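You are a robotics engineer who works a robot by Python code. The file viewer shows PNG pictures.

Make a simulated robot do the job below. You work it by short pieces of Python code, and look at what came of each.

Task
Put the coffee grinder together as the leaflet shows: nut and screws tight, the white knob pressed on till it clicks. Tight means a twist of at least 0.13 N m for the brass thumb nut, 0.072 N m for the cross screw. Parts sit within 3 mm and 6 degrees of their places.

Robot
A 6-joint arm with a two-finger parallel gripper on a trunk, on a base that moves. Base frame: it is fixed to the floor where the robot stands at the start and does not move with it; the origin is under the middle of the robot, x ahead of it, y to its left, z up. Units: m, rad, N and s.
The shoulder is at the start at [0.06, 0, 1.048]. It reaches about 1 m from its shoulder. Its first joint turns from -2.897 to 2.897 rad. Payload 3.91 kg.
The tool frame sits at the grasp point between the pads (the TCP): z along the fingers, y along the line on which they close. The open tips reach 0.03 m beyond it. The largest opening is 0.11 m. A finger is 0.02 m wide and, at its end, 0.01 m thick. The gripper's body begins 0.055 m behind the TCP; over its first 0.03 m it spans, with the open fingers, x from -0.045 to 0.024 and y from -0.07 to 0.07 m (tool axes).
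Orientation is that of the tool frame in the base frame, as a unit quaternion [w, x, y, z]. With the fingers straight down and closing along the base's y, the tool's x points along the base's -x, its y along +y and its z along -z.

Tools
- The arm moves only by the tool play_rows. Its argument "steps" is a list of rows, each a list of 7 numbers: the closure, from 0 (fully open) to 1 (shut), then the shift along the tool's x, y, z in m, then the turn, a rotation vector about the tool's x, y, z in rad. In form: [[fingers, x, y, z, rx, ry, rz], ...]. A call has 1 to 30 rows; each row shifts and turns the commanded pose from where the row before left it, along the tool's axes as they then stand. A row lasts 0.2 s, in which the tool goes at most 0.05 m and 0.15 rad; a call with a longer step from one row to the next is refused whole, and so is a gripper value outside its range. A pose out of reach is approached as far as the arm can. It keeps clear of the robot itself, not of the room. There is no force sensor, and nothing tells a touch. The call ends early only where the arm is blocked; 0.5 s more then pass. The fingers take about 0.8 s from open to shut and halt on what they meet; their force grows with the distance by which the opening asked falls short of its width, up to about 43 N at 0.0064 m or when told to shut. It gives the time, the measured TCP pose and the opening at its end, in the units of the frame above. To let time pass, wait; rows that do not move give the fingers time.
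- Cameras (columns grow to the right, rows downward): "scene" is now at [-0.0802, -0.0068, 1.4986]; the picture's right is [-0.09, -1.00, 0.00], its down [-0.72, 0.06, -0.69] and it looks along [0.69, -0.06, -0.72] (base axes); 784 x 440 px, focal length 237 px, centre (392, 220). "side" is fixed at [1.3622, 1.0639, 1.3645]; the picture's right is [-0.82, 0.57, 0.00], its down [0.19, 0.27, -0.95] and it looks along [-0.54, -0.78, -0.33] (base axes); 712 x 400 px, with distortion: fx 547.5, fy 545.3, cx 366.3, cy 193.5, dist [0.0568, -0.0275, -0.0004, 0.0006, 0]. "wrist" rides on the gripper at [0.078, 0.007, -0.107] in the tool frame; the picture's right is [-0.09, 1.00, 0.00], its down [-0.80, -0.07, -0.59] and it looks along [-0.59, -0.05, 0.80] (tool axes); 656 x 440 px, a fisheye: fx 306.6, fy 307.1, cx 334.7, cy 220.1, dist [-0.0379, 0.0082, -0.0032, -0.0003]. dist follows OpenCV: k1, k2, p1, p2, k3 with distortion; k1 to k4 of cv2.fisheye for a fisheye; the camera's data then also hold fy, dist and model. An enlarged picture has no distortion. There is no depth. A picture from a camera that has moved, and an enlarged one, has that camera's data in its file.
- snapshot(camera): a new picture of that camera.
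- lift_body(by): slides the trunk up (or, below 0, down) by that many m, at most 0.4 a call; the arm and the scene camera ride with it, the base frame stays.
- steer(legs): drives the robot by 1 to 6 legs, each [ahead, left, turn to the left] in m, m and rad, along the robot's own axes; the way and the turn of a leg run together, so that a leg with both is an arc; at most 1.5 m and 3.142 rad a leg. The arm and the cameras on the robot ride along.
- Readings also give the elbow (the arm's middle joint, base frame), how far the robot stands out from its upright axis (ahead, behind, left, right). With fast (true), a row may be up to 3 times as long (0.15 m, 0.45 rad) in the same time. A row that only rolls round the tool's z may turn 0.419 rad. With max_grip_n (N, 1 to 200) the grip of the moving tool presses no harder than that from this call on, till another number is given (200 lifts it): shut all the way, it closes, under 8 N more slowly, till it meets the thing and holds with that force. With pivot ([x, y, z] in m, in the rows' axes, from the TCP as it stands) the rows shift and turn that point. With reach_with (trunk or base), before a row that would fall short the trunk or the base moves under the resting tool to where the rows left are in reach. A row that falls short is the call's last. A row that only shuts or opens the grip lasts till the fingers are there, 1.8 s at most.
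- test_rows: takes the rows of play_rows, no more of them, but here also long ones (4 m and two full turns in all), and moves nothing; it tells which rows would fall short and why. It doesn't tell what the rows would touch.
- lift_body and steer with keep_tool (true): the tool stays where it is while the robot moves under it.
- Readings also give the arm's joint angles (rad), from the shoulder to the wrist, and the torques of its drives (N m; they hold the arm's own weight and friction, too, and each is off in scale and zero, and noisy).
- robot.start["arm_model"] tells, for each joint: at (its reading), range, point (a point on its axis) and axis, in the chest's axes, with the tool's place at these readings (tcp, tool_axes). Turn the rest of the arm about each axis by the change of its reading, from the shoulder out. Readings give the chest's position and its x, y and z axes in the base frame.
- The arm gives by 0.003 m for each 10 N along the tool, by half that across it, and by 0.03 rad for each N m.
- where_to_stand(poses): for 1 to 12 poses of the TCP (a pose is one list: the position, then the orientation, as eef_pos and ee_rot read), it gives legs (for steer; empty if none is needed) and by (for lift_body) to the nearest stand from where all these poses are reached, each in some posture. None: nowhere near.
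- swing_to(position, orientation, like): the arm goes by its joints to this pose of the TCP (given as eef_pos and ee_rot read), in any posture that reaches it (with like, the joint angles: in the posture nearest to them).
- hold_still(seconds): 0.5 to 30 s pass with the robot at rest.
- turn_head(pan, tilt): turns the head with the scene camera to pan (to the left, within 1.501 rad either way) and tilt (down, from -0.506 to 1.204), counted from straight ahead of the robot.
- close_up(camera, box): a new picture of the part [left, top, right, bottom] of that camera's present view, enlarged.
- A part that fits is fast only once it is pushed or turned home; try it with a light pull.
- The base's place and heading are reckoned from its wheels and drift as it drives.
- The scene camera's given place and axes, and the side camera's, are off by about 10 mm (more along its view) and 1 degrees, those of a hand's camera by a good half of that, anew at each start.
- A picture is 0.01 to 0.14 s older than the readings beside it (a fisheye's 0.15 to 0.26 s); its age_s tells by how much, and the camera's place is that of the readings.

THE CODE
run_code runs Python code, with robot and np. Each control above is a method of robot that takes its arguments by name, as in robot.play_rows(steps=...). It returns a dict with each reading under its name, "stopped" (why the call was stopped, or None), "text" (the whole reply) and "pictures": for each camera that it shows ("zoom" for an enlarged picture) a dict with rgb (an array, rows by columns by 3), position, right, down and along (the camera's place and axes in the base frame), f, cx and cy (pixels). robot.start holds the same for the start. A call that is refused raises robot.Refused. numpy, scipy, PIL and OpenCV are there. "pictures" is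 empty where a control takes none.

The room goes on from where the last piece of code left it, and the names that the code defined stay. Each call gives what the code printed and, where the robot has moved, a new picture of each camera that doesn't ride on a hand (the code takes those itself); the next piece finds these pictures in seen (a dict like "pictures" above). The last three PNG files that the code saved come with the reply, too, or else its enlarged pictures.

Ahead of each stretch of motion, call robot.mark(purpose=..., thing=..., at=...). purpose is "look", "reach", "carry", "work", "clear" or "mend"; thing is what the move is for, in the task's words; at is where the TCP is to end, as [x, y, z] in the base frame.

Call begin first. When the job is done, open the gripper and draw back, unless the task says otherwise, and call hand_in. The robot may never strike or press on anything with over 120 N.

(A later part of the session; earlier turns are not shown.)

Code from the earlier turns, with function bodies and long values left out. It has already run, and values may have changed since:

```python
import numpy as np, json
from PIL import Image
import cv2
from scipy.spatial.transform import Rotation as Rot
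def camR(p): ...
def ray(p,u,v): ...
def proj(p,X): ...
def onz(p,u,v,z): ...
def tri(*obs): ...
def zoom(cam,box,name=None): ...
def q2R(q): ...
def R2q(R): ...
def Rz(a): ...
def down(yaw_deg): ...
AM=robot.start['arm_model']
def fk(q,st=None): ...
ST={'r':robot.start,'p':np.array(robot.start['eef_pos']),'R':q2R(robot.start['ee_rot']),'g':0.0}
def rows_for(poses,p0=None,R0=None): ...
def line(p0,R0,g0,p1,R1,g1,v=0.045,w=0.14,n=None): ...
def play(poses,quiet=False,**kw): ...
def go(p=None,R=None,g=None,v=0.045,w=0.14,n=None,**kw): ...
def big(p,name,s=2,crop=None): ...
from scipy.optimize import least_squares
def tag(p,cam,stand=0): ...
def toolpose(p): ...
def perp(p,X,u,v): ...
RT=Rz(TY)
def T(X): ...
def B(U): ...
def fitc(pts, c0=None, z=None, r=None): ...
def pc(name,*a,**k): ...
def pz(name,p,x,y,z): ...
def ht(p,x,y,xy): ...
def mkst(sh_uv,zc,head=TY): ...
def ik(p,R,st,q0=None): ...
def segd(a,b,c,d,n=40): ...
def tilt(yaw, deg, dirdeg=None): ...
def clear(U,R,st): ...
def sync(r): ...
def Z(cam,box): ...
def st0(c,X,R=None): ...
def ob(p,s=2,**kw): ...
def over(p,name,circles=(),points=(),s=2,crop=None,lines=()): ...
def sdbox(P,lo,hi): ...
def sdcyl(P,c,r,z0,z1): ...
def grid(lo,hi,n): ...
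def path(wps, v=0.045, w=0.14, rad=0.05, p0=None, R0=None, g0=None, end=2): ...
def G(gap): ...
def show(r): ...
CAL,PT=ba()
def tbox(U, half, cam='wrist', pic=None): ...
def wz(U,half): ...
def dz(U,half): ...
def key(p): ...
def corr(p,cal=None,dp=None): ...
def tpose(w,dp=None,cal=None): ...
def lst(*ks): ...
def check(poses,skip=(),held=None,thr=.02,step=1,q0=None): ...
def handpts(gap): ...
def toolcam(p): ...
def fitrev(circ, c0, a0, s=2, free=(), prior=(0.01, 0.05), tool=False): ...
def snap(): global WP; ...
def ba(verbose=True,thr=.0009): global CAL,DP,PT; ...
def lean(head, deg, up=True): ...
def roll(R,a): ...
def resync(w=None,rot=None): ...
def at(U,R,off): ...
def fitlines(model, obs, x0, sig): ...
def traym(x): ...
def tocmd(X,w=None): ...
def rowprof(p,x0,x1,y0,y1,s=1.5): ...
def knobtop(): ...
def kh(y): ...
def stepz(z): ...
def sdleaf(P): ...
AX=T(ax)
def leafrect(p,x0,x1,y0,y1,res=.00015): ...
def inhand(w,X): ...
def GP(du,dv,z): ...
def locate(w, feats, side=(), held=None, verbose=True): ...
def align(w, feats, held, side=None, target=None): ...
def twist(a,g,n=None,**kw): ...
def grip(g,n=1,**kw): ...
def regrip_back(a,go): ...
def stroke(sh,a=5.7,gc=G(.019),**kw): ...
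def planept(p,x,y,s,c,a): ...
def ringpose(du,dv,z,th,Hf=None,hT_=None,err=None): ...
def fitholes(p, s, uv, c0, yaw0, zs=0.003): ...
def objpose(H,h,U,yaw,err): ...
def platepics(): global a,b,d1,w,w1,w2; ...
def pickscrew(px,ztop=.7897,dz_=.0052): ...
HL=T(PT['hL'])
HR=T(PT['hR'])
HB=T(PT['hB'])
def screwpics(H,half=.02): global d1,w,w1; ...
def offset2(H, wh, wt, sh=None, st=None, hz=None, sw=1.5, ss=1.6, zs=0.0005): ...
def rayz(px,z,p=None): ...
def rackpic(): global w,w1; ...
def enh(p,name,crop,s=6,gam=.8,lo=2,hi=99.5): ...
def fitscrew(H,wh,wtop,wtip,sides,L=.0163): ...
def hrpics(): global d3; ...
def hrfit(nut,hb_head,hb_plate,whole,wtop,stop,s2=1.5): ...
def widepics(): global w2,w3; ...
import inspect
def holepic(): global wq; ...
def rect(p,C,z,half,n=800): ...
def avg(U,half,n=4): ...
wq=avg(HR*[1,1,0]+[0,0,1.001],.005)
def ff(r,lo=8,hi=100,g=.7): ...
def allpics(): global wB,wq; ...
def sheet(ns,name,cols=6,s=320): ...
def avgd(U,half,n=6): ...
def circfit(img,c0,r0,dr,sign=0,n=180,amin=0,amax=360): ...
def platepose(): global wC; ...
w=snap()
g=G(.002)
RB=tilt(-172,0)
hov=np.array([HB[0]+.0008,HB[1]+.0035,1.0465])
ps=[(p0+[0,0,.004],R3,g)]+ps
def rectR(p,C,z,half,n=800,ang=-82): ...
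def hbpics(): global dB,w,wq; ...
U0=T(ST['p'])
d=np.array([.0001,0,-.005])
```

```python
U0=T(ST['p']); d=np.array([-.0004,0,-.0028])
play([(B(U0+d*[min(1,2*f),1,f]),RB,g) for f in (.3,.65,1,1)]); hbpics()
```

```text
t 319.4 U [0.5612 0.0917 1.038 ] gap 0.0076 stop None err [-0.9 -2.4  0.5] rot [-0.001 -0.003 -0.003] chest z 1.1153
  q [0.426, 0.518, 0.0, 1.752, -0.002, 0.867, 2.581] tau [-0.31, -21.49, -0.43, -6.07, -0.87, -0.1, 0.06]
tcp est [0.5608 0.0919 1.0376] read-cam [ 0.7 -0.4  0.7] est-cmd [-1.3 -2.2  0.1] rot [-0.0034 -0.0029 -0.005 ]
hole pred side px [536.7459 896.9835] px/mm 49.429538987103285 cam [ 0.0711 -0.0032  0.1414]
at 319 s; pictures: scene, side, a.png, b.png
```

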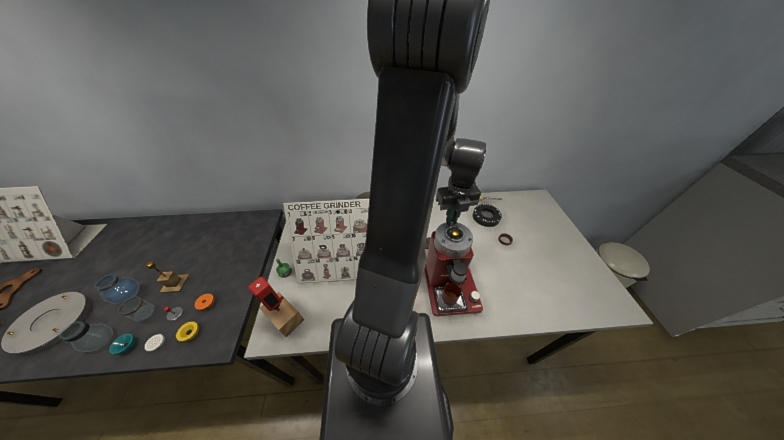

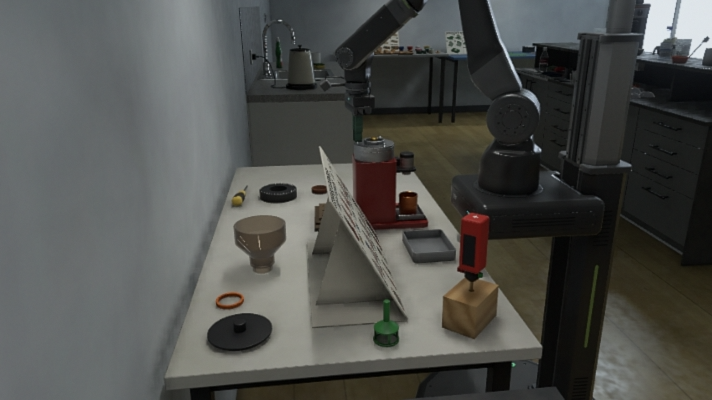

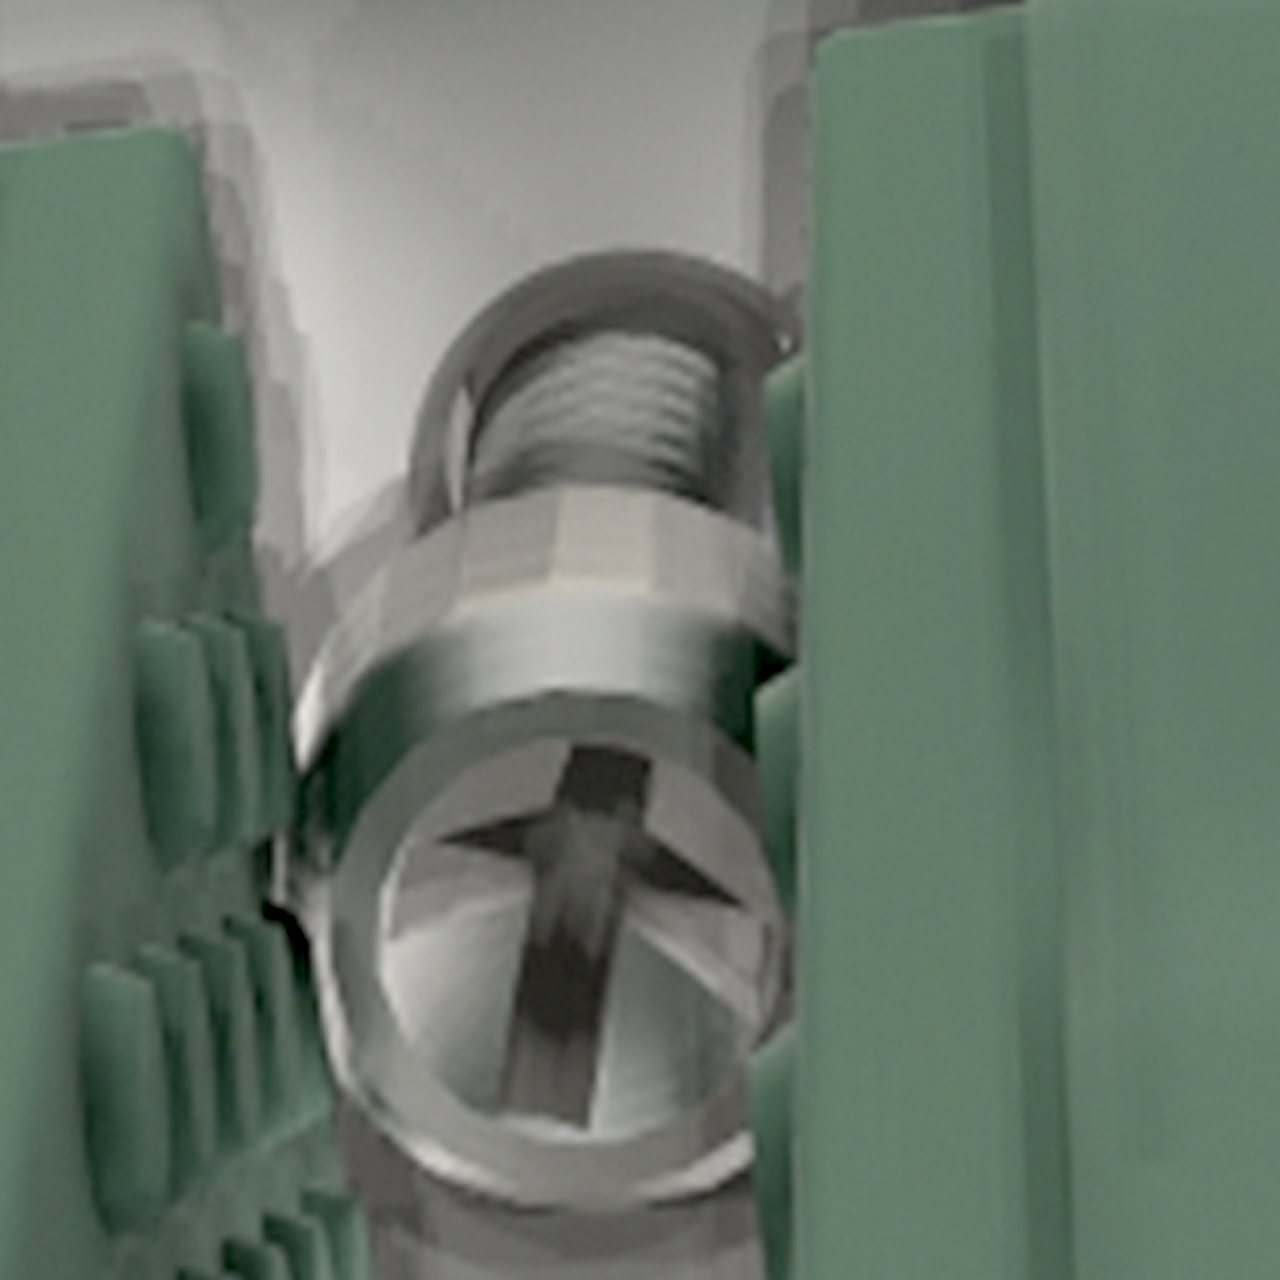

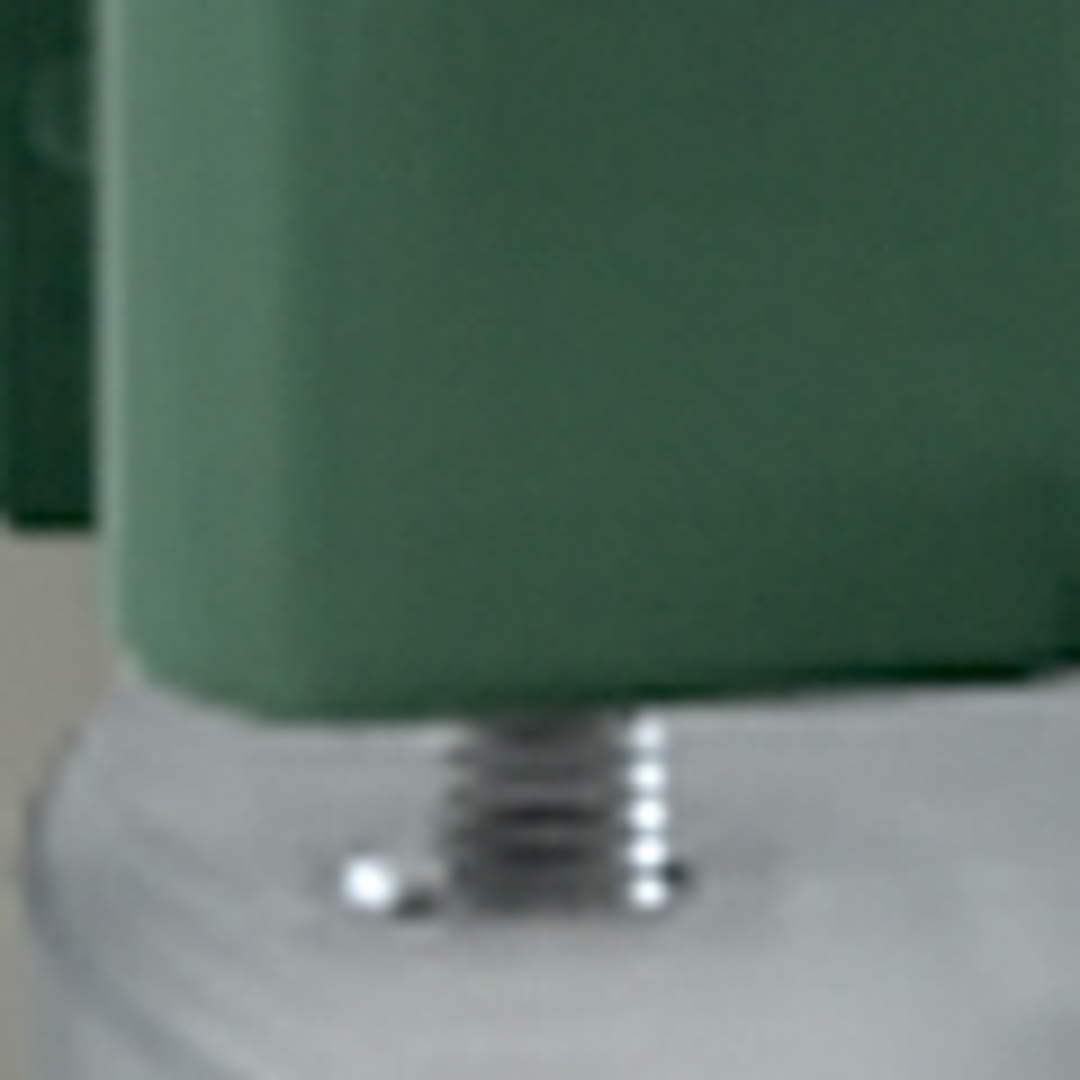

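```python
U0=T(ST['p']); d=np.array([.0002,0,-.0024])
play([(B(U0+d*[min(1,2*f),1,f]),RB,g) for f in (.4,.8,1,1)]); hbpics()
```

```text
t 320.3 U [0.5605 0.0908 1.0338] gap 0.0076 stop None err [-1.8 -3.3 -1.3] rot [-0.001 -0.003 -0.003] chest z 1.1153
  q [0.426, 0.525, 0.0, 1.754, -0.002, 0.859, 2.58] tau [-0.41, -21.98, -0.25, -6.1, -0.84, -0.04, 0.06]
tcp est [0.5604 0.0914 1.0342] read-cam [ 0.2 -1.2 -0.9] est-cmd [-1.9 -2.7 -0.9] rot [-0.0044 -0.0015 -0.0045]
hole pred side px [536.7459 896.9835] px/mm 49.429538987103285 cam [ 0.0709 -0.0036  0.138 ]
at 320 s; pictures: scene, side, a.png, b.png
```

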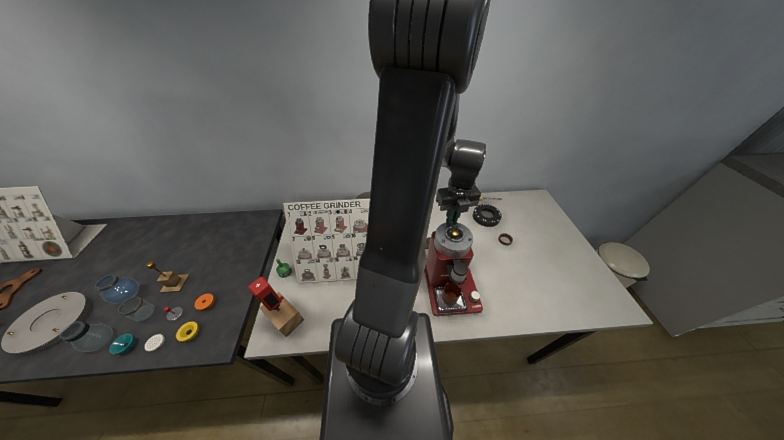

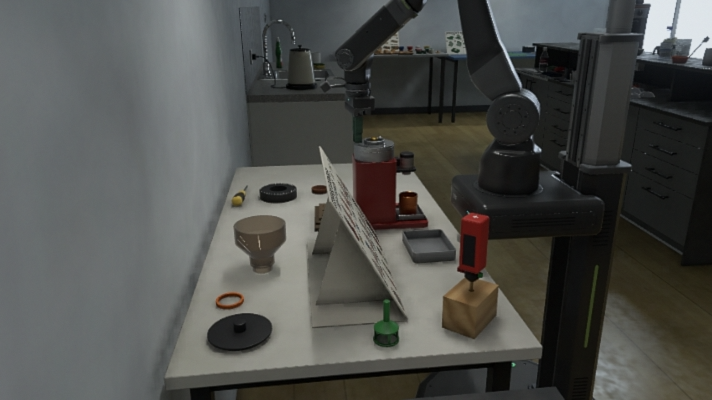

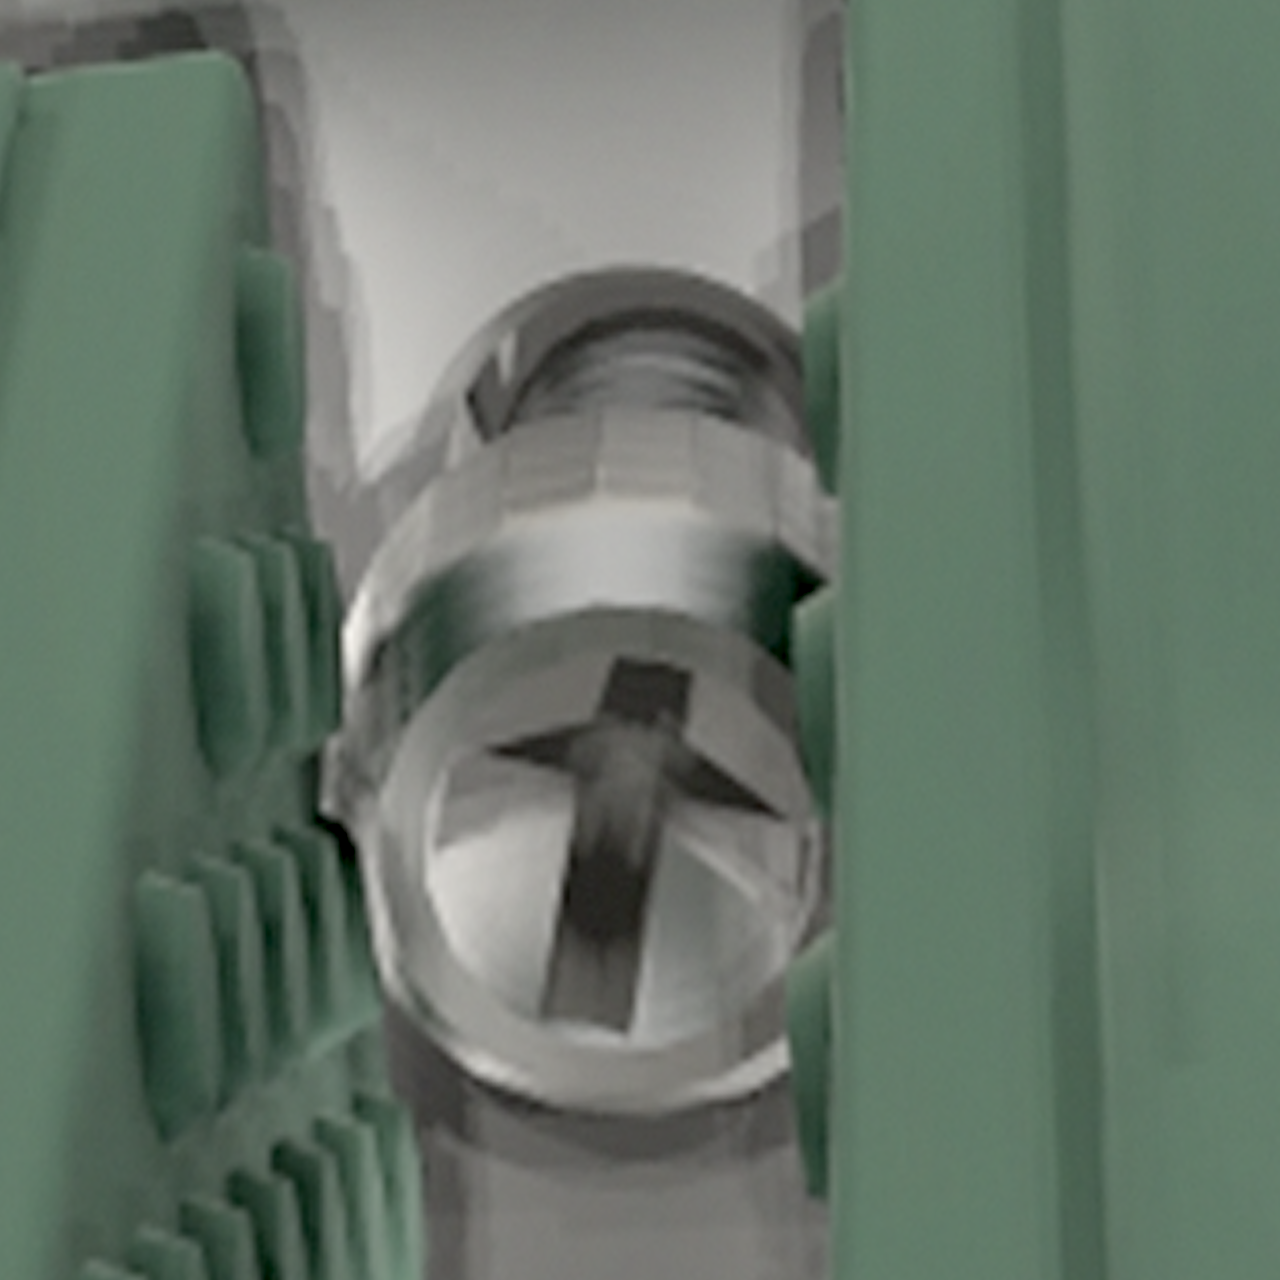

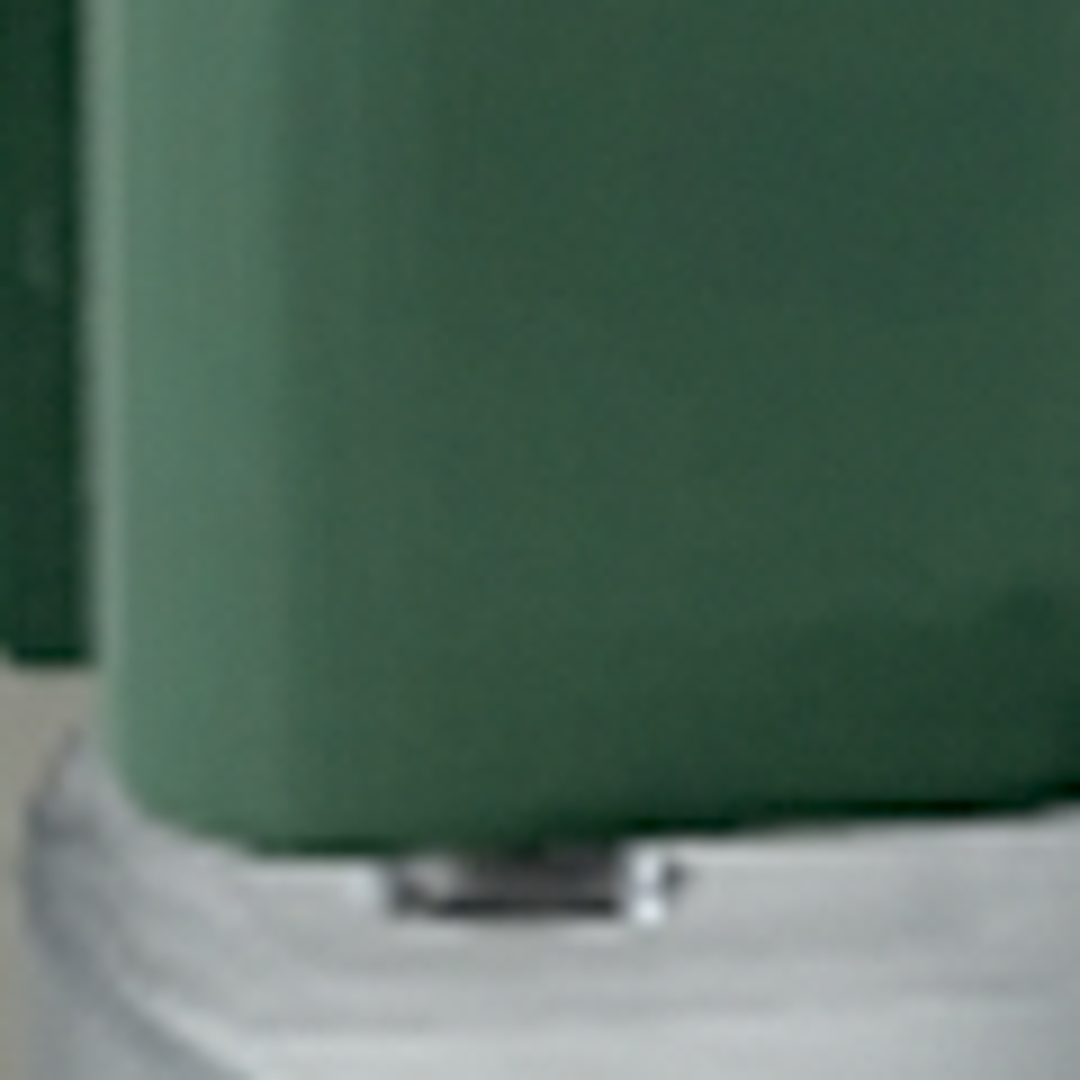

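```python
DR=np.array([.395,.639,.9])
dD=avgd(DR,.11,3); Image.fromarray(ff(dD['rgb'],0,200,.7)).resize((1424,796),Image.BICUBIC).save('a.png')
dD2=avgd(DR*[1,1,0]+[0,0,.855],.035,4); Image.fromarray(ff(dD2['rgb'],0,180,.6)).resize((1424,796),Image.BICUBIC).save('b.png')
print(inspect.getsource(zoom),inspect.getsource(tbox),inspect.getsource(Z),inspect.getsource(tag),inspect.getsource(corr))
```

```text
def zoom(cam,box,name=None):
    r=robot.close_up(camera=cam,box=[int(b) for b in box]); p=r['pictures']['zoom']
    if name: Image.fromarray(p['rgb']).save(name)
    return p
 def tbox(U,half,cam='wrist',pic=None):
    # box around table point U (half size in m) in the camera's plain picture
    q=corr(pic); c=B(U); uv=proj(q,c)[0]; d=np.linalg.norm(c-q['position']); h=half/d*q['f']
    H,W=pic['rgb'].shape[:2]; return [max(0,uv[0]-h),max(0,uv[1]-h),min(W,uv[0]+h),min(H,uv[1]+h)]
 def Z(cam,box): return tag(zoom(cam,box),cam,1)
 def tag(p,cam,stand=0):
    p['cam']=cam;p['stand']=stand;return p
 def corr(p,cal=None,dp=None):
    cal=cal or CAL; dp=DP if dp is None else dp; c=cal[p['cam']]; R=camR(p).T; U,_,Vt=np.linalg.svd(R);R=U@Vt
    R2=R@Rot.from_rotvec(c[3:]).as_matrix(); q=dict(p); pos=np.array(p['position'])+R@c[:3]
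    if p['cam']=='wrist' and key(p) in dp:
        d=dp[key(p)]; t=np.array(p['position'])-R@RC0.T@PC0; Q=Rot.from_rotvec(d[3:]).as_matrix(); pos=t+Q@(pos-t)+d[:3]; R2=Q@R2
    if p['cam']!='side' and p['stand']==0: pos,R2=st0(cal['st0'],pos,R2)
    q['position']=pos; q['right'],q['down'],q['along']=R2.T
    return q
at 320 s; pictures: a.png, b.png
```

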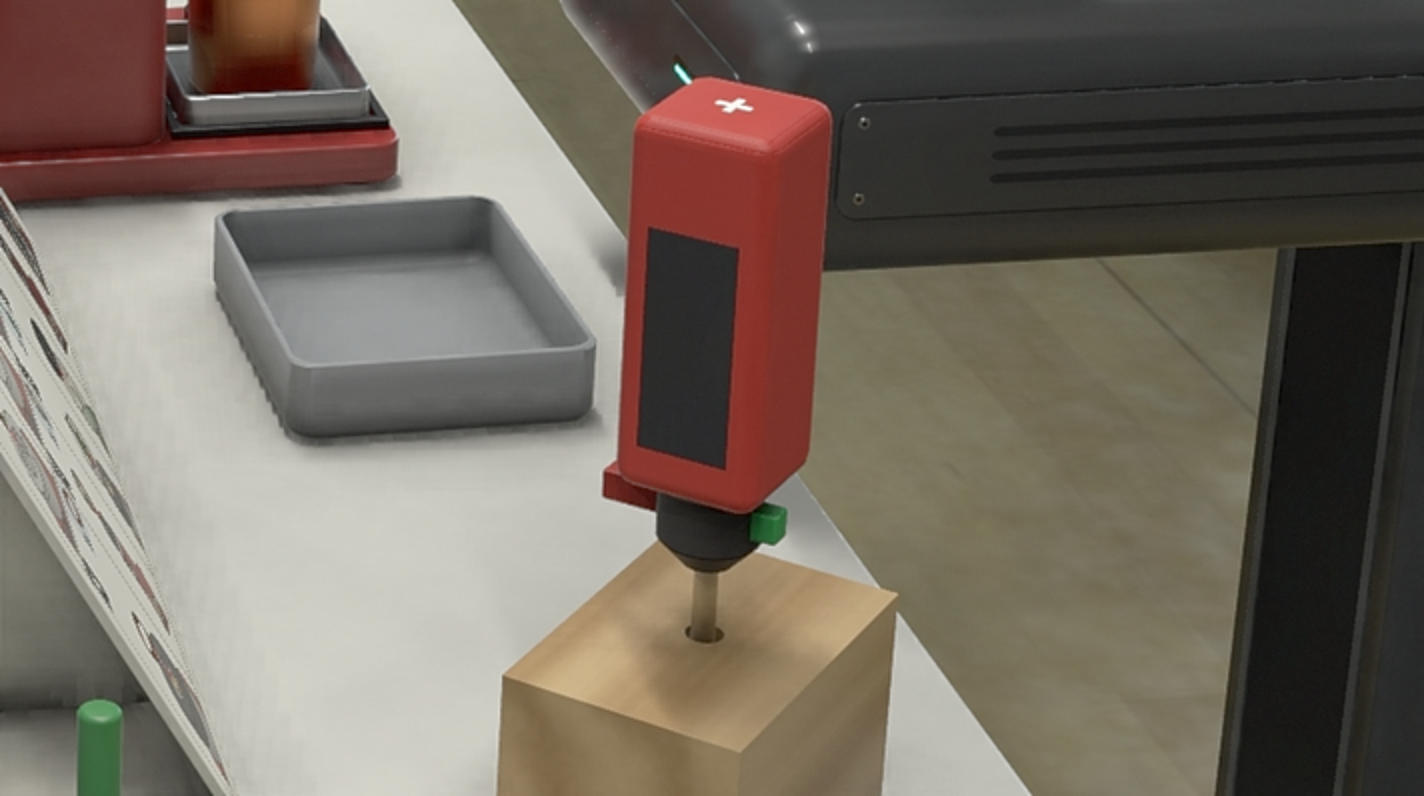

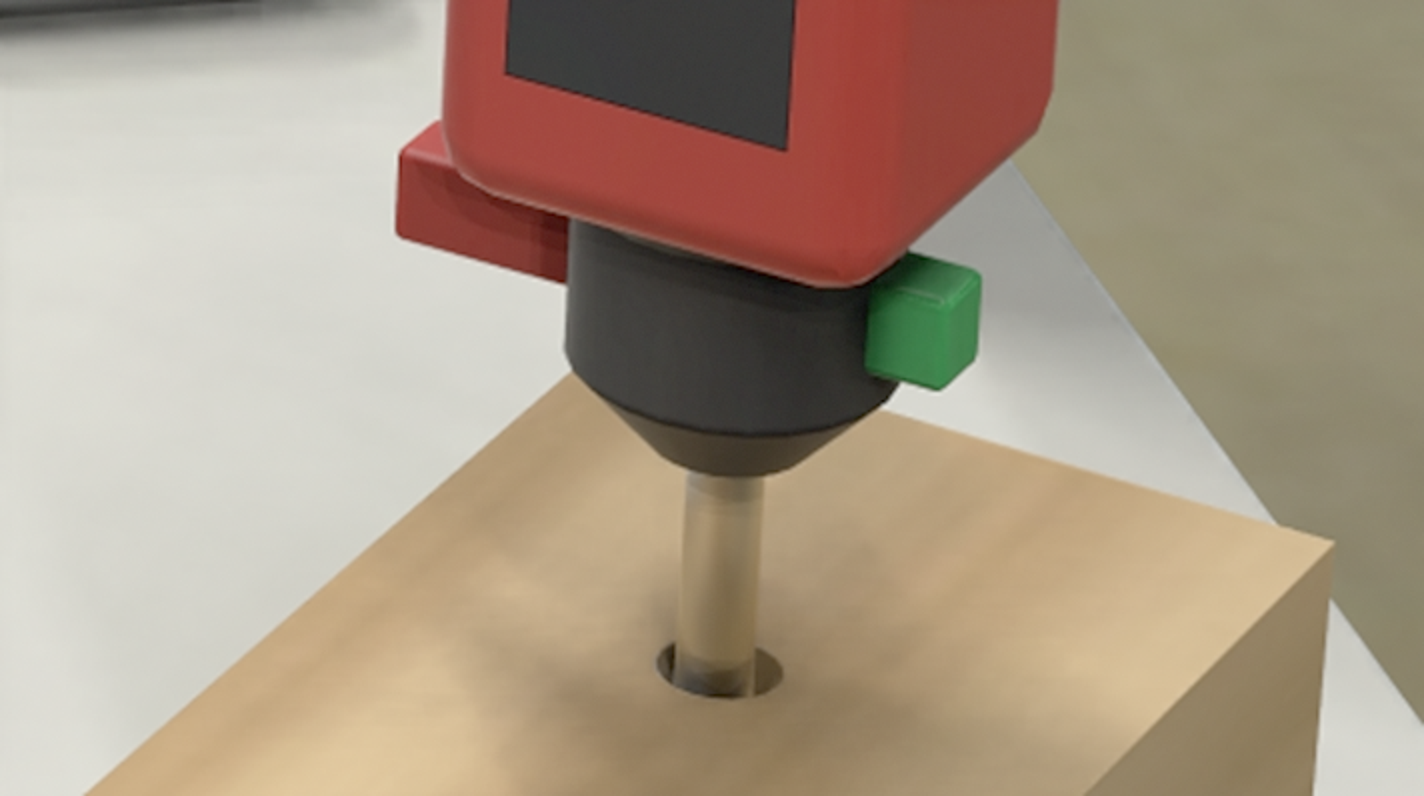

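```python
S1=tag(robot.snapshot(camera='scene')['pictures']['scene'],'scene',1)
def sz(U,half,n=3):
    ps=[Z('scene',tbox(U,half,pic=S1)) for _ in range(n)]; p=dict(ps[0]); p['rgb']=np.mean([q['rgb'].astype(np.float32) for q in ps],0); return p
sD=sz(DR,.09); Image.fromarray(ff(sD['rgb'],0,200,.7)).resize((1568,880),Image.BICUBIC).save('a.png')
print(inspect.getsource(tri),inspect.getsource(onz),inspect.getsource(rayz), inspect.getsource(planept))
print({k:T(v).round(4) for k,v in PT.items() if 'dr' in k.lower() or 'wood' in k.lower()})
```

```text
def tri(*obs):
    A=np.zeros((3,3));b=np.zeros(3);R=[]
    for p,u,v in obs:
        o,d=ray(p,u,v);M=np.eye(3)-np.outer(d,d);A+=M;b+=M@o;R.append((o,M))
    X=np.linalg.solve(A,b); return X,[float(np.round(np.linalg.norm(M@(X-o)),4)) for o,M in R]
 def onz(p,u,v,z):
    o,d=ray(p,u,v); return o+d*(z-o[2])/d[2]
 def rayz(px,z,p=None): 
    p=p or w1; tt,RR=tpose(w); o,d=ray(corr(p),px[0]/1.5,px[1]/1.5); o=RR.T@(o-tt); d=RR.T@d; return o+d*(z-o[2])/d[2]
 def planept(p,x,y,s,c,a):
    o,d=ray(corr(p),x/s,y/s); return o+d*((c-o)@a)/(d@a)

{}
at 320 s; pictures: a.png
```

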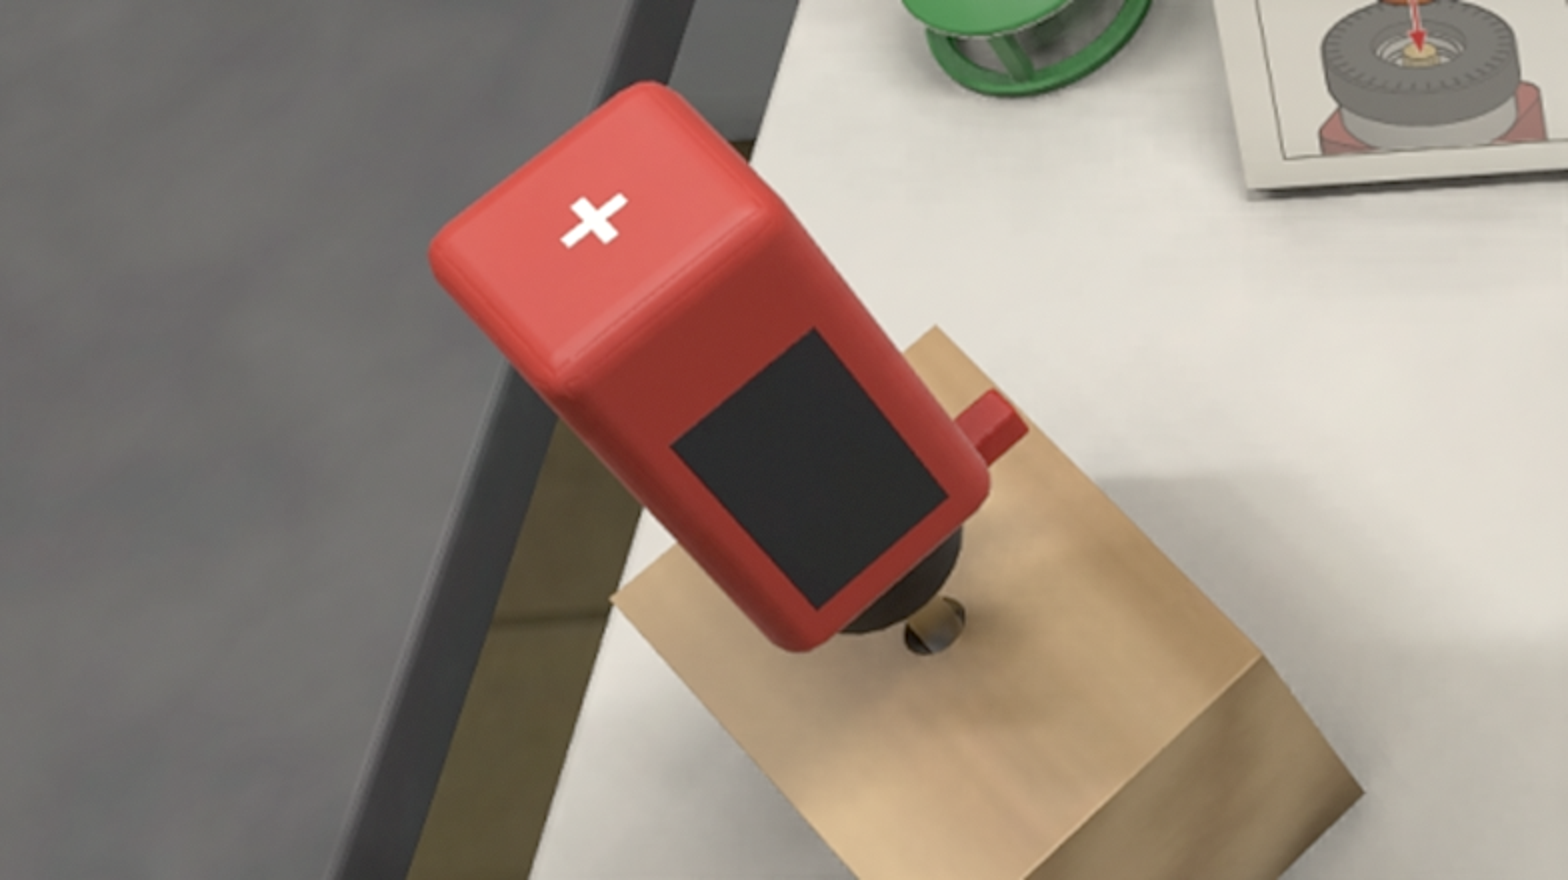

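```python
cs,cd=corr(sD),corr(dD)
def t2(a,b): 
    X,e=tri((cs,a[0]/2,a[1]/2),(cd,b[0]/2,b[1]/2)); return T(X),e
top,e=t2((594,220),(734,106)); print('top',top,e)
hole,e=t2((935,626),(704,634)); print('hole',hole,e)
c1,e=t2((936,325),(503,677)); print('blockcorner',c1,e)
c2,e=t2((610,599),(897,593)); print('blockcorner',c2,e)
print('c3',T(onz(cs,1261/2,655/2,hole[2])),'c4',T(onz(cd,741/2,752/2,hole[2])))
# pad corners: fit box pose
def f(x):
    c=B(np.array([x[0],x[1],x[2]])); R=RT@Rot.from_rotvec([x[3],x[4],0]).as_matrix()@Rz(x[5]); hw,hy,z1,z2=x[6:10]
    P=lambda a,b,z:c+R@np.array([a,b,z]); r=[]
    r+=list(proj(cs,P(0,0,0))[0]-np.array([594,220])/2)+list(proj(cd,P(0,0,0))[0]-np.array([734,106])/2)
    for (a,z),px in zip([(1,z1),(-1,z1),(-1,z2),(1,z2)],[(649,227),(739,248),(727,470),(636,445)]): r+=list(proj(cd,P(a*hw,hy,z))[0]-np.array(px)/2)
    for (a,z),px in zip([(1,z1),(-1,z1),(-1,z2),(1,z2)],[(815,327),(670,446),(817,610),(950,497)]): r+=list(proj(cs,P(a*hw,-hy,z))[0]-np.array(px)/2)
    return r
so=least_squares(f,[.395,.639,.986,0,0,np.radians(-42),.014,.02,-.03,-.095],x_scale=[.001]*3+[.01]*3+[.001]*4); print(so.x.round(4),np.degrees(so.x[3:6]),np.round(so.fun,1))
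DFIT=so.x.copy()
Rd=Rot.from_rotvec([so.x[3],so.x[4],0]).as_matrix()@Rz(so.x[5]); 
for nm,px in [('bodybottom',(690,498)),('chuckbottom',(705,563)),('tab',(770,522))]:
    o,d=ray(cd,px[0]/2,px[1]/2); o=T(o); d=T(d); n=d*[1,1,0]; t=((so.x[:3]-o)@n)/(d@n); print(nm,(o+d*t).round(4))
```

```text
top [0.3946 0.6379 0.9853] [0.0, 0.0]
hole [0.3936 0.6389 0.829 ] [0.0, 0.0]
blockcorner [0.4544 0.6544 0.8287] [0.0001, 0.0001]
blockcorner [0.3717 0.6841 0.8692] [0.0137, 0.0137]
c3 [0.384  0.5772 0.829 ] c4 [0.4026 0.7007 0.829 ]
[ 0.3946  0.6378  0.9853  0.0043  0.006  -0.7338  0.0129  0.0212 -0.0301 -0.0938] [  0.2455   0.3455 -42.0463] [ 0.1  0.   0.  -0.1 -0.3 -0.2  0.   0.2 -0.5 -0.2  0.6  0.2 -0.  -0.1 -0.1  0.1  0.2  0.4 -0.2 -0.4]
bodybottom [0.3992 0.6363 0.8699]
chuckbottom [0.3943 0.6379 0.8505]
tab [0.3787 0.6435 0.865 ]
at 320 s; pictures: none, as the robot has not moved
```

```python
Rdv=tilt(-42,20); go=G(.07)
U0=T(ST['p']); p0=ST['p'].copy()
rel=[(p0,RB,G(.018)),(p0,RB,G(.018)),(p0+[0,0,.005],RB,G(.018))]
gp=np.array([.3946,.6378+.002,.945])
ps=path([(U0+[0,0,.06],RB,G(.018)),(np.array([.52,.33,1.13]),tilt(-110,8),G(.04)),(gp+[.01,-.02,.12],tilt(-48,19),go),(gp+[0,0,.06],Rdv,go),(gp,Rdv,go)],rad=.04,p0=p0+[0,0,.005],end=3)
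q=check(rel+ps,skip=(),thr=.02)
# planned working poses
for H in (HL,HB,HR):
  for yaw in (0,-20):
    R=tilt(yaw,20); p=B(np.array([H[0],H[1],1.007+.17])); qq,e=ik(p,R,ST['r'],np.array([.45,.1,0,1.7,0,1.2,0.])); print(yaw,qq.round(2),round(e,4))
print(AM['range'])
```

```text
n 25 close: {('finger', 'head'): (0.009, 1), ('finger', 'collar'): (0.009, 0), ('finger', 'plate'): (0.006, 1), ('finger', 'driver'): (0.01, 21), ('body', 'driver'): (0.01, 24)} 
 qmin [-1.38  0.16  0.    1.72 -0.48  0.69  2.31] qmax [ 0.42  0.72  0.    2.02 -0.    1.13  2.59] maxstep 0.15
0 [ 0.51  0.02  0.    1.88  0.21  0.94 -0.61] 0.0
-20 [ 0.42 -0.01  0.    1.94  0.03  0.86 -0.08] 0.0
0 [ 0.51  0.2   0.    1.7   0.21  0.94 -0.61] 0.0
-20 [ 0.44  0.18  0.    1.76  0.04  0.86 -0.11] 0.0
0 [ 0.72  0.15  0.    1.74  0.27  1.   -0.84] 0.0
-20 [ 0.65  0.12  0.    1.8   0.13  0.89 -0.37] 0.0
[[-2.86234, 2.86234], [-1.46608, 2.05949], [0.0, 0.0], [0.03491, 2.6529], [-2.86234, 2.86234], [-2.00713, 2.00713], [-3.00197, 3.00197]]
at 320 s; pictures: none, as the robot has not moved
```

```python
robot.mark(purpose='clear',thing='cross screw',at=(p0+[0,0,.005]).tolist())
play(rel,quiet=True)
robot.mark(purpose='reach',thing='screwdriver',at=B(gp).tolist())
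play(ps+[ps[-1]])
w=snap(); big(w,'a.png',2)
d5=dz(AX+[0,0,.008],.04); Image.fromarray(ff(d5['rgb'],0,200,.7)).resize((1424,796),Image.BICUBIC).save('b.png')
dD=avgd(DR+[0,0,.03],.08,2); Image.fromarray(ff(dD['rgb'],0,200,.7)).resize((1424,796),Image.BICUBIC).save('c.png')
```

```text
t 327.3 U [0.3951 0.6372 0.9435] gap 0.0699 stop None err [ 0.5 -2.6 -1.5] rot [-0.001 -0.001 -0.007] chest z 1.1141
  q [-1.365, 0.719, 0.0, 1.986, -0.49, 0.679, 2.525] tau [-0.69, -24.37, -0.33, -2.9, -0.46, 0.28, -0.05]
tcp est [0.3955 0.6375 0.9428] read-cam [-0.9 -0.6  1.4] est-cmd [ 0.9 -2.3 -2.2] rot [-0.0001 -0.0033 -0.008 ]
at 327 s; pictures: scene, side, a.png, b.png, c.png
```

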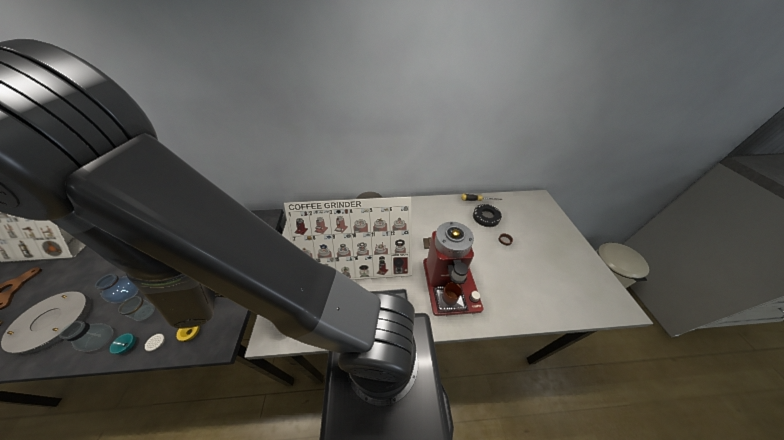

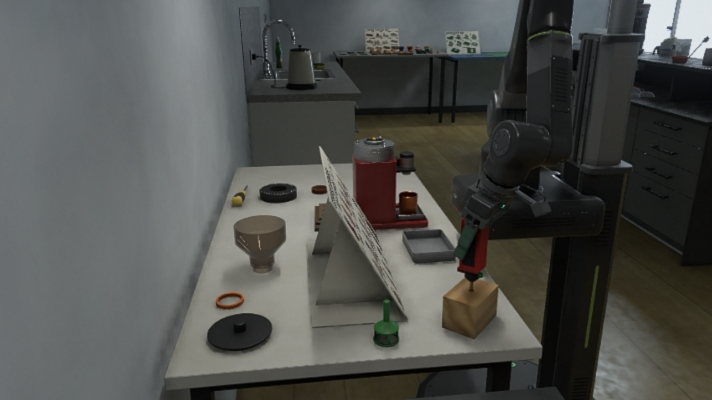

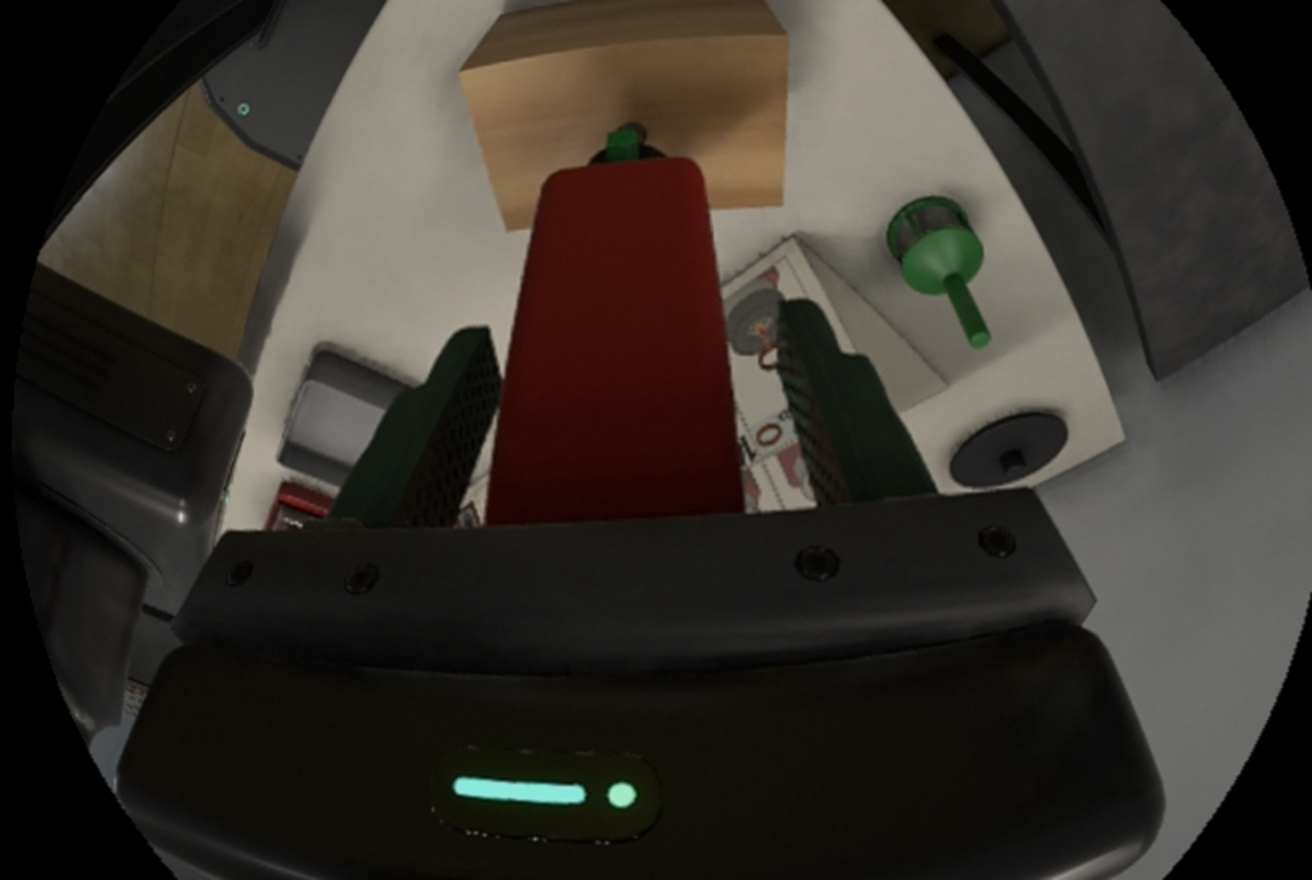

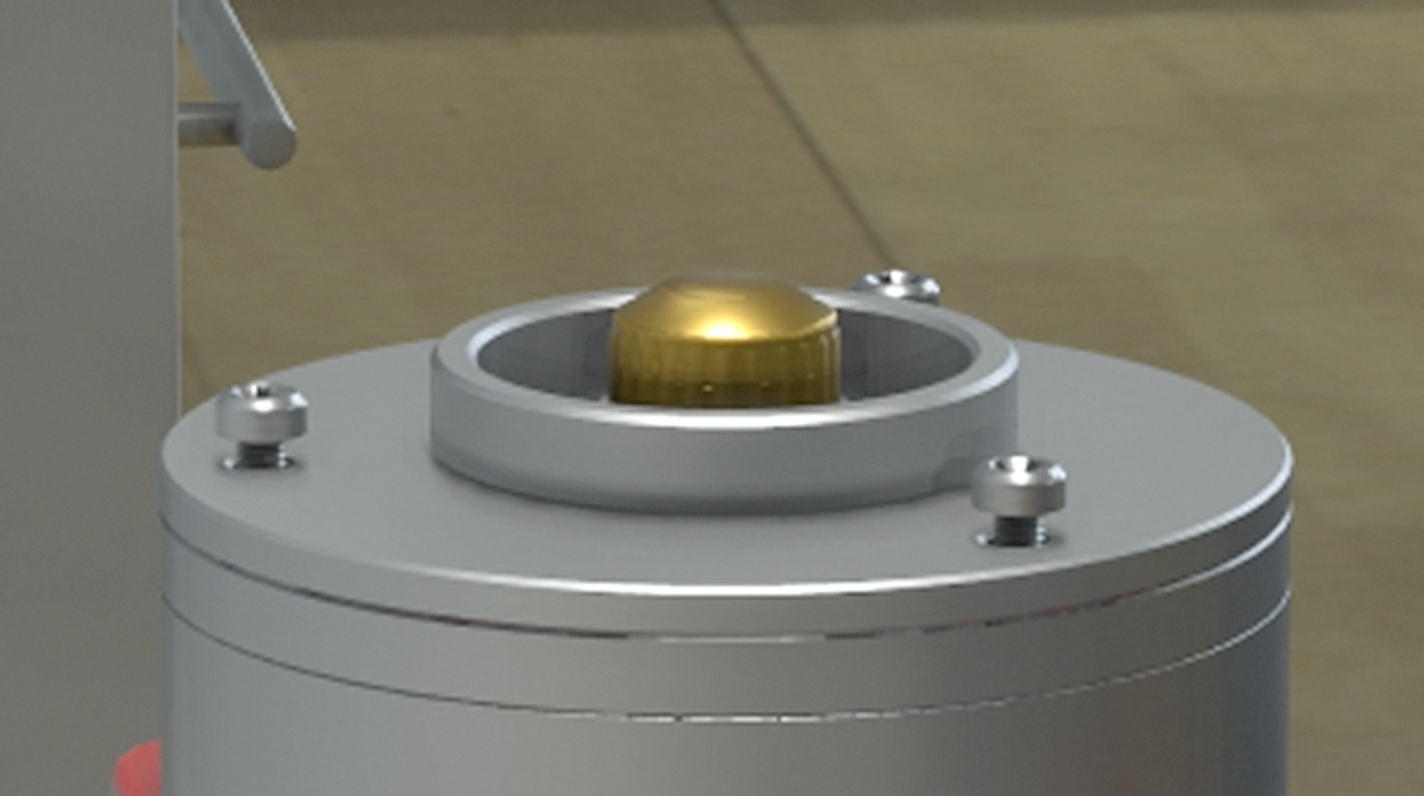

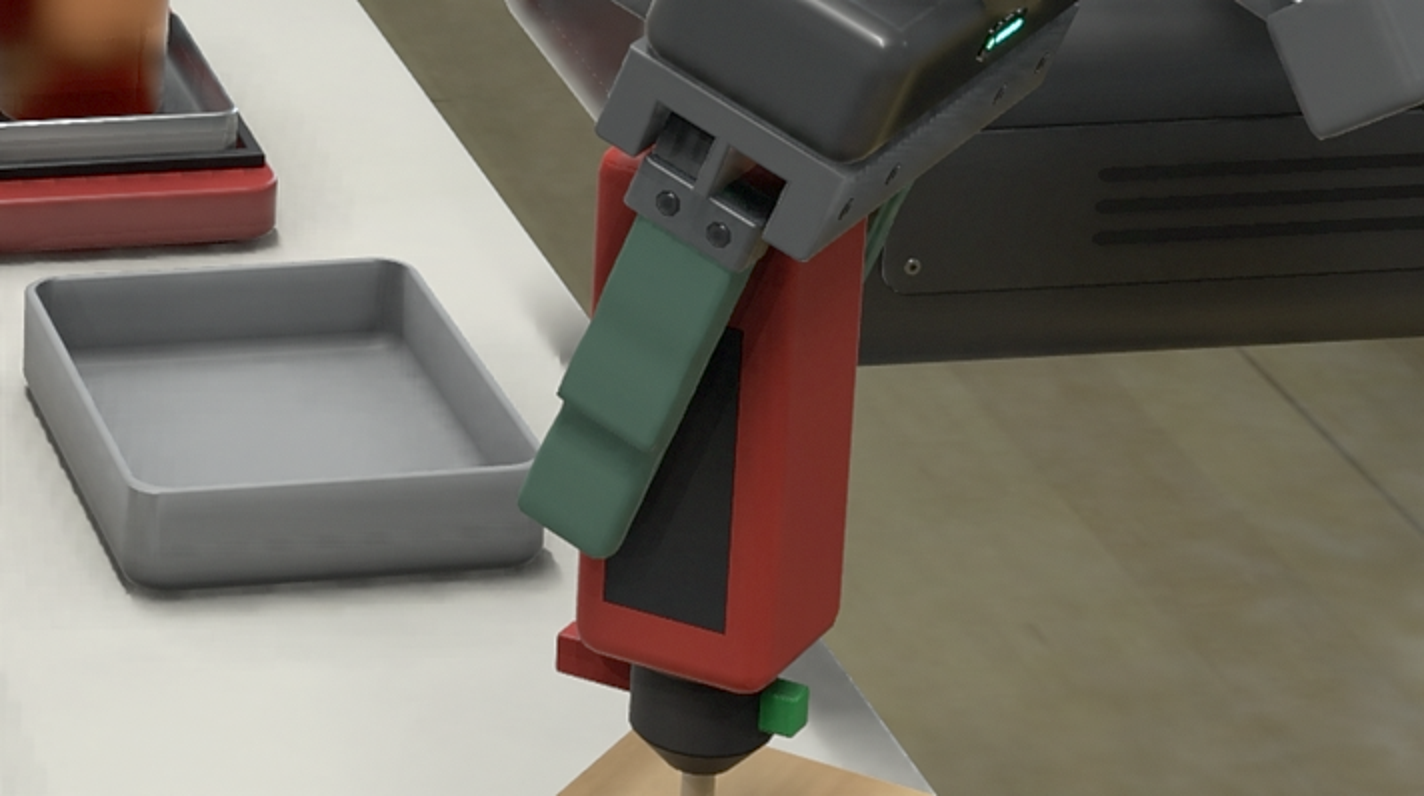

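```python
Rdb=RT@Rd; c=B(DFIT[:3]); n=Rdb[:,0]
tt,RR=tpose(w)
for nm,l,r_ in [('low',(538,215),(708,200)),('mid',(512,350),(728,335)),('high',(489,515),(743,500))]:
    P=[planept(w,*px,2,c-n*.019,n) for px in (l,r_)]; h=[RR.T@(p-tt) for p in P]; print(nm,(h[0]*1000).round(1),(h[1]*1000).round(1),'mid y',round((h[0][1]+h[1][1])*500,2))
w1=wz(np.array([.3936,.6389,.829]),.075); big(w1,'a.png',1.5)
print('driver axis in hand',(RR.T@(c+Rdb[:,2]*-.042-tt)*1000).round(1), (RR.T@Rdb).round(3))
```

```text
low [ 34.7 -19.3  35.4] [34.6 20.4 34.2] mid y 0.53
mid [ 19.7 -19.3  -4.6] [19.6 20.7 -5.7] mid y 0.73
high [  7.8 -19.2 -36.4] [  8.1  20.1 -36.5] mid y 0.47
driver axis in hand [ 1.  -0.5 -0.9] [[-0.936  0.008 -0.351]
 [ 0.007  1.     0.003]
 [ 0.351  0.    -0.936]]
at 327 s; pictures: a.png
```

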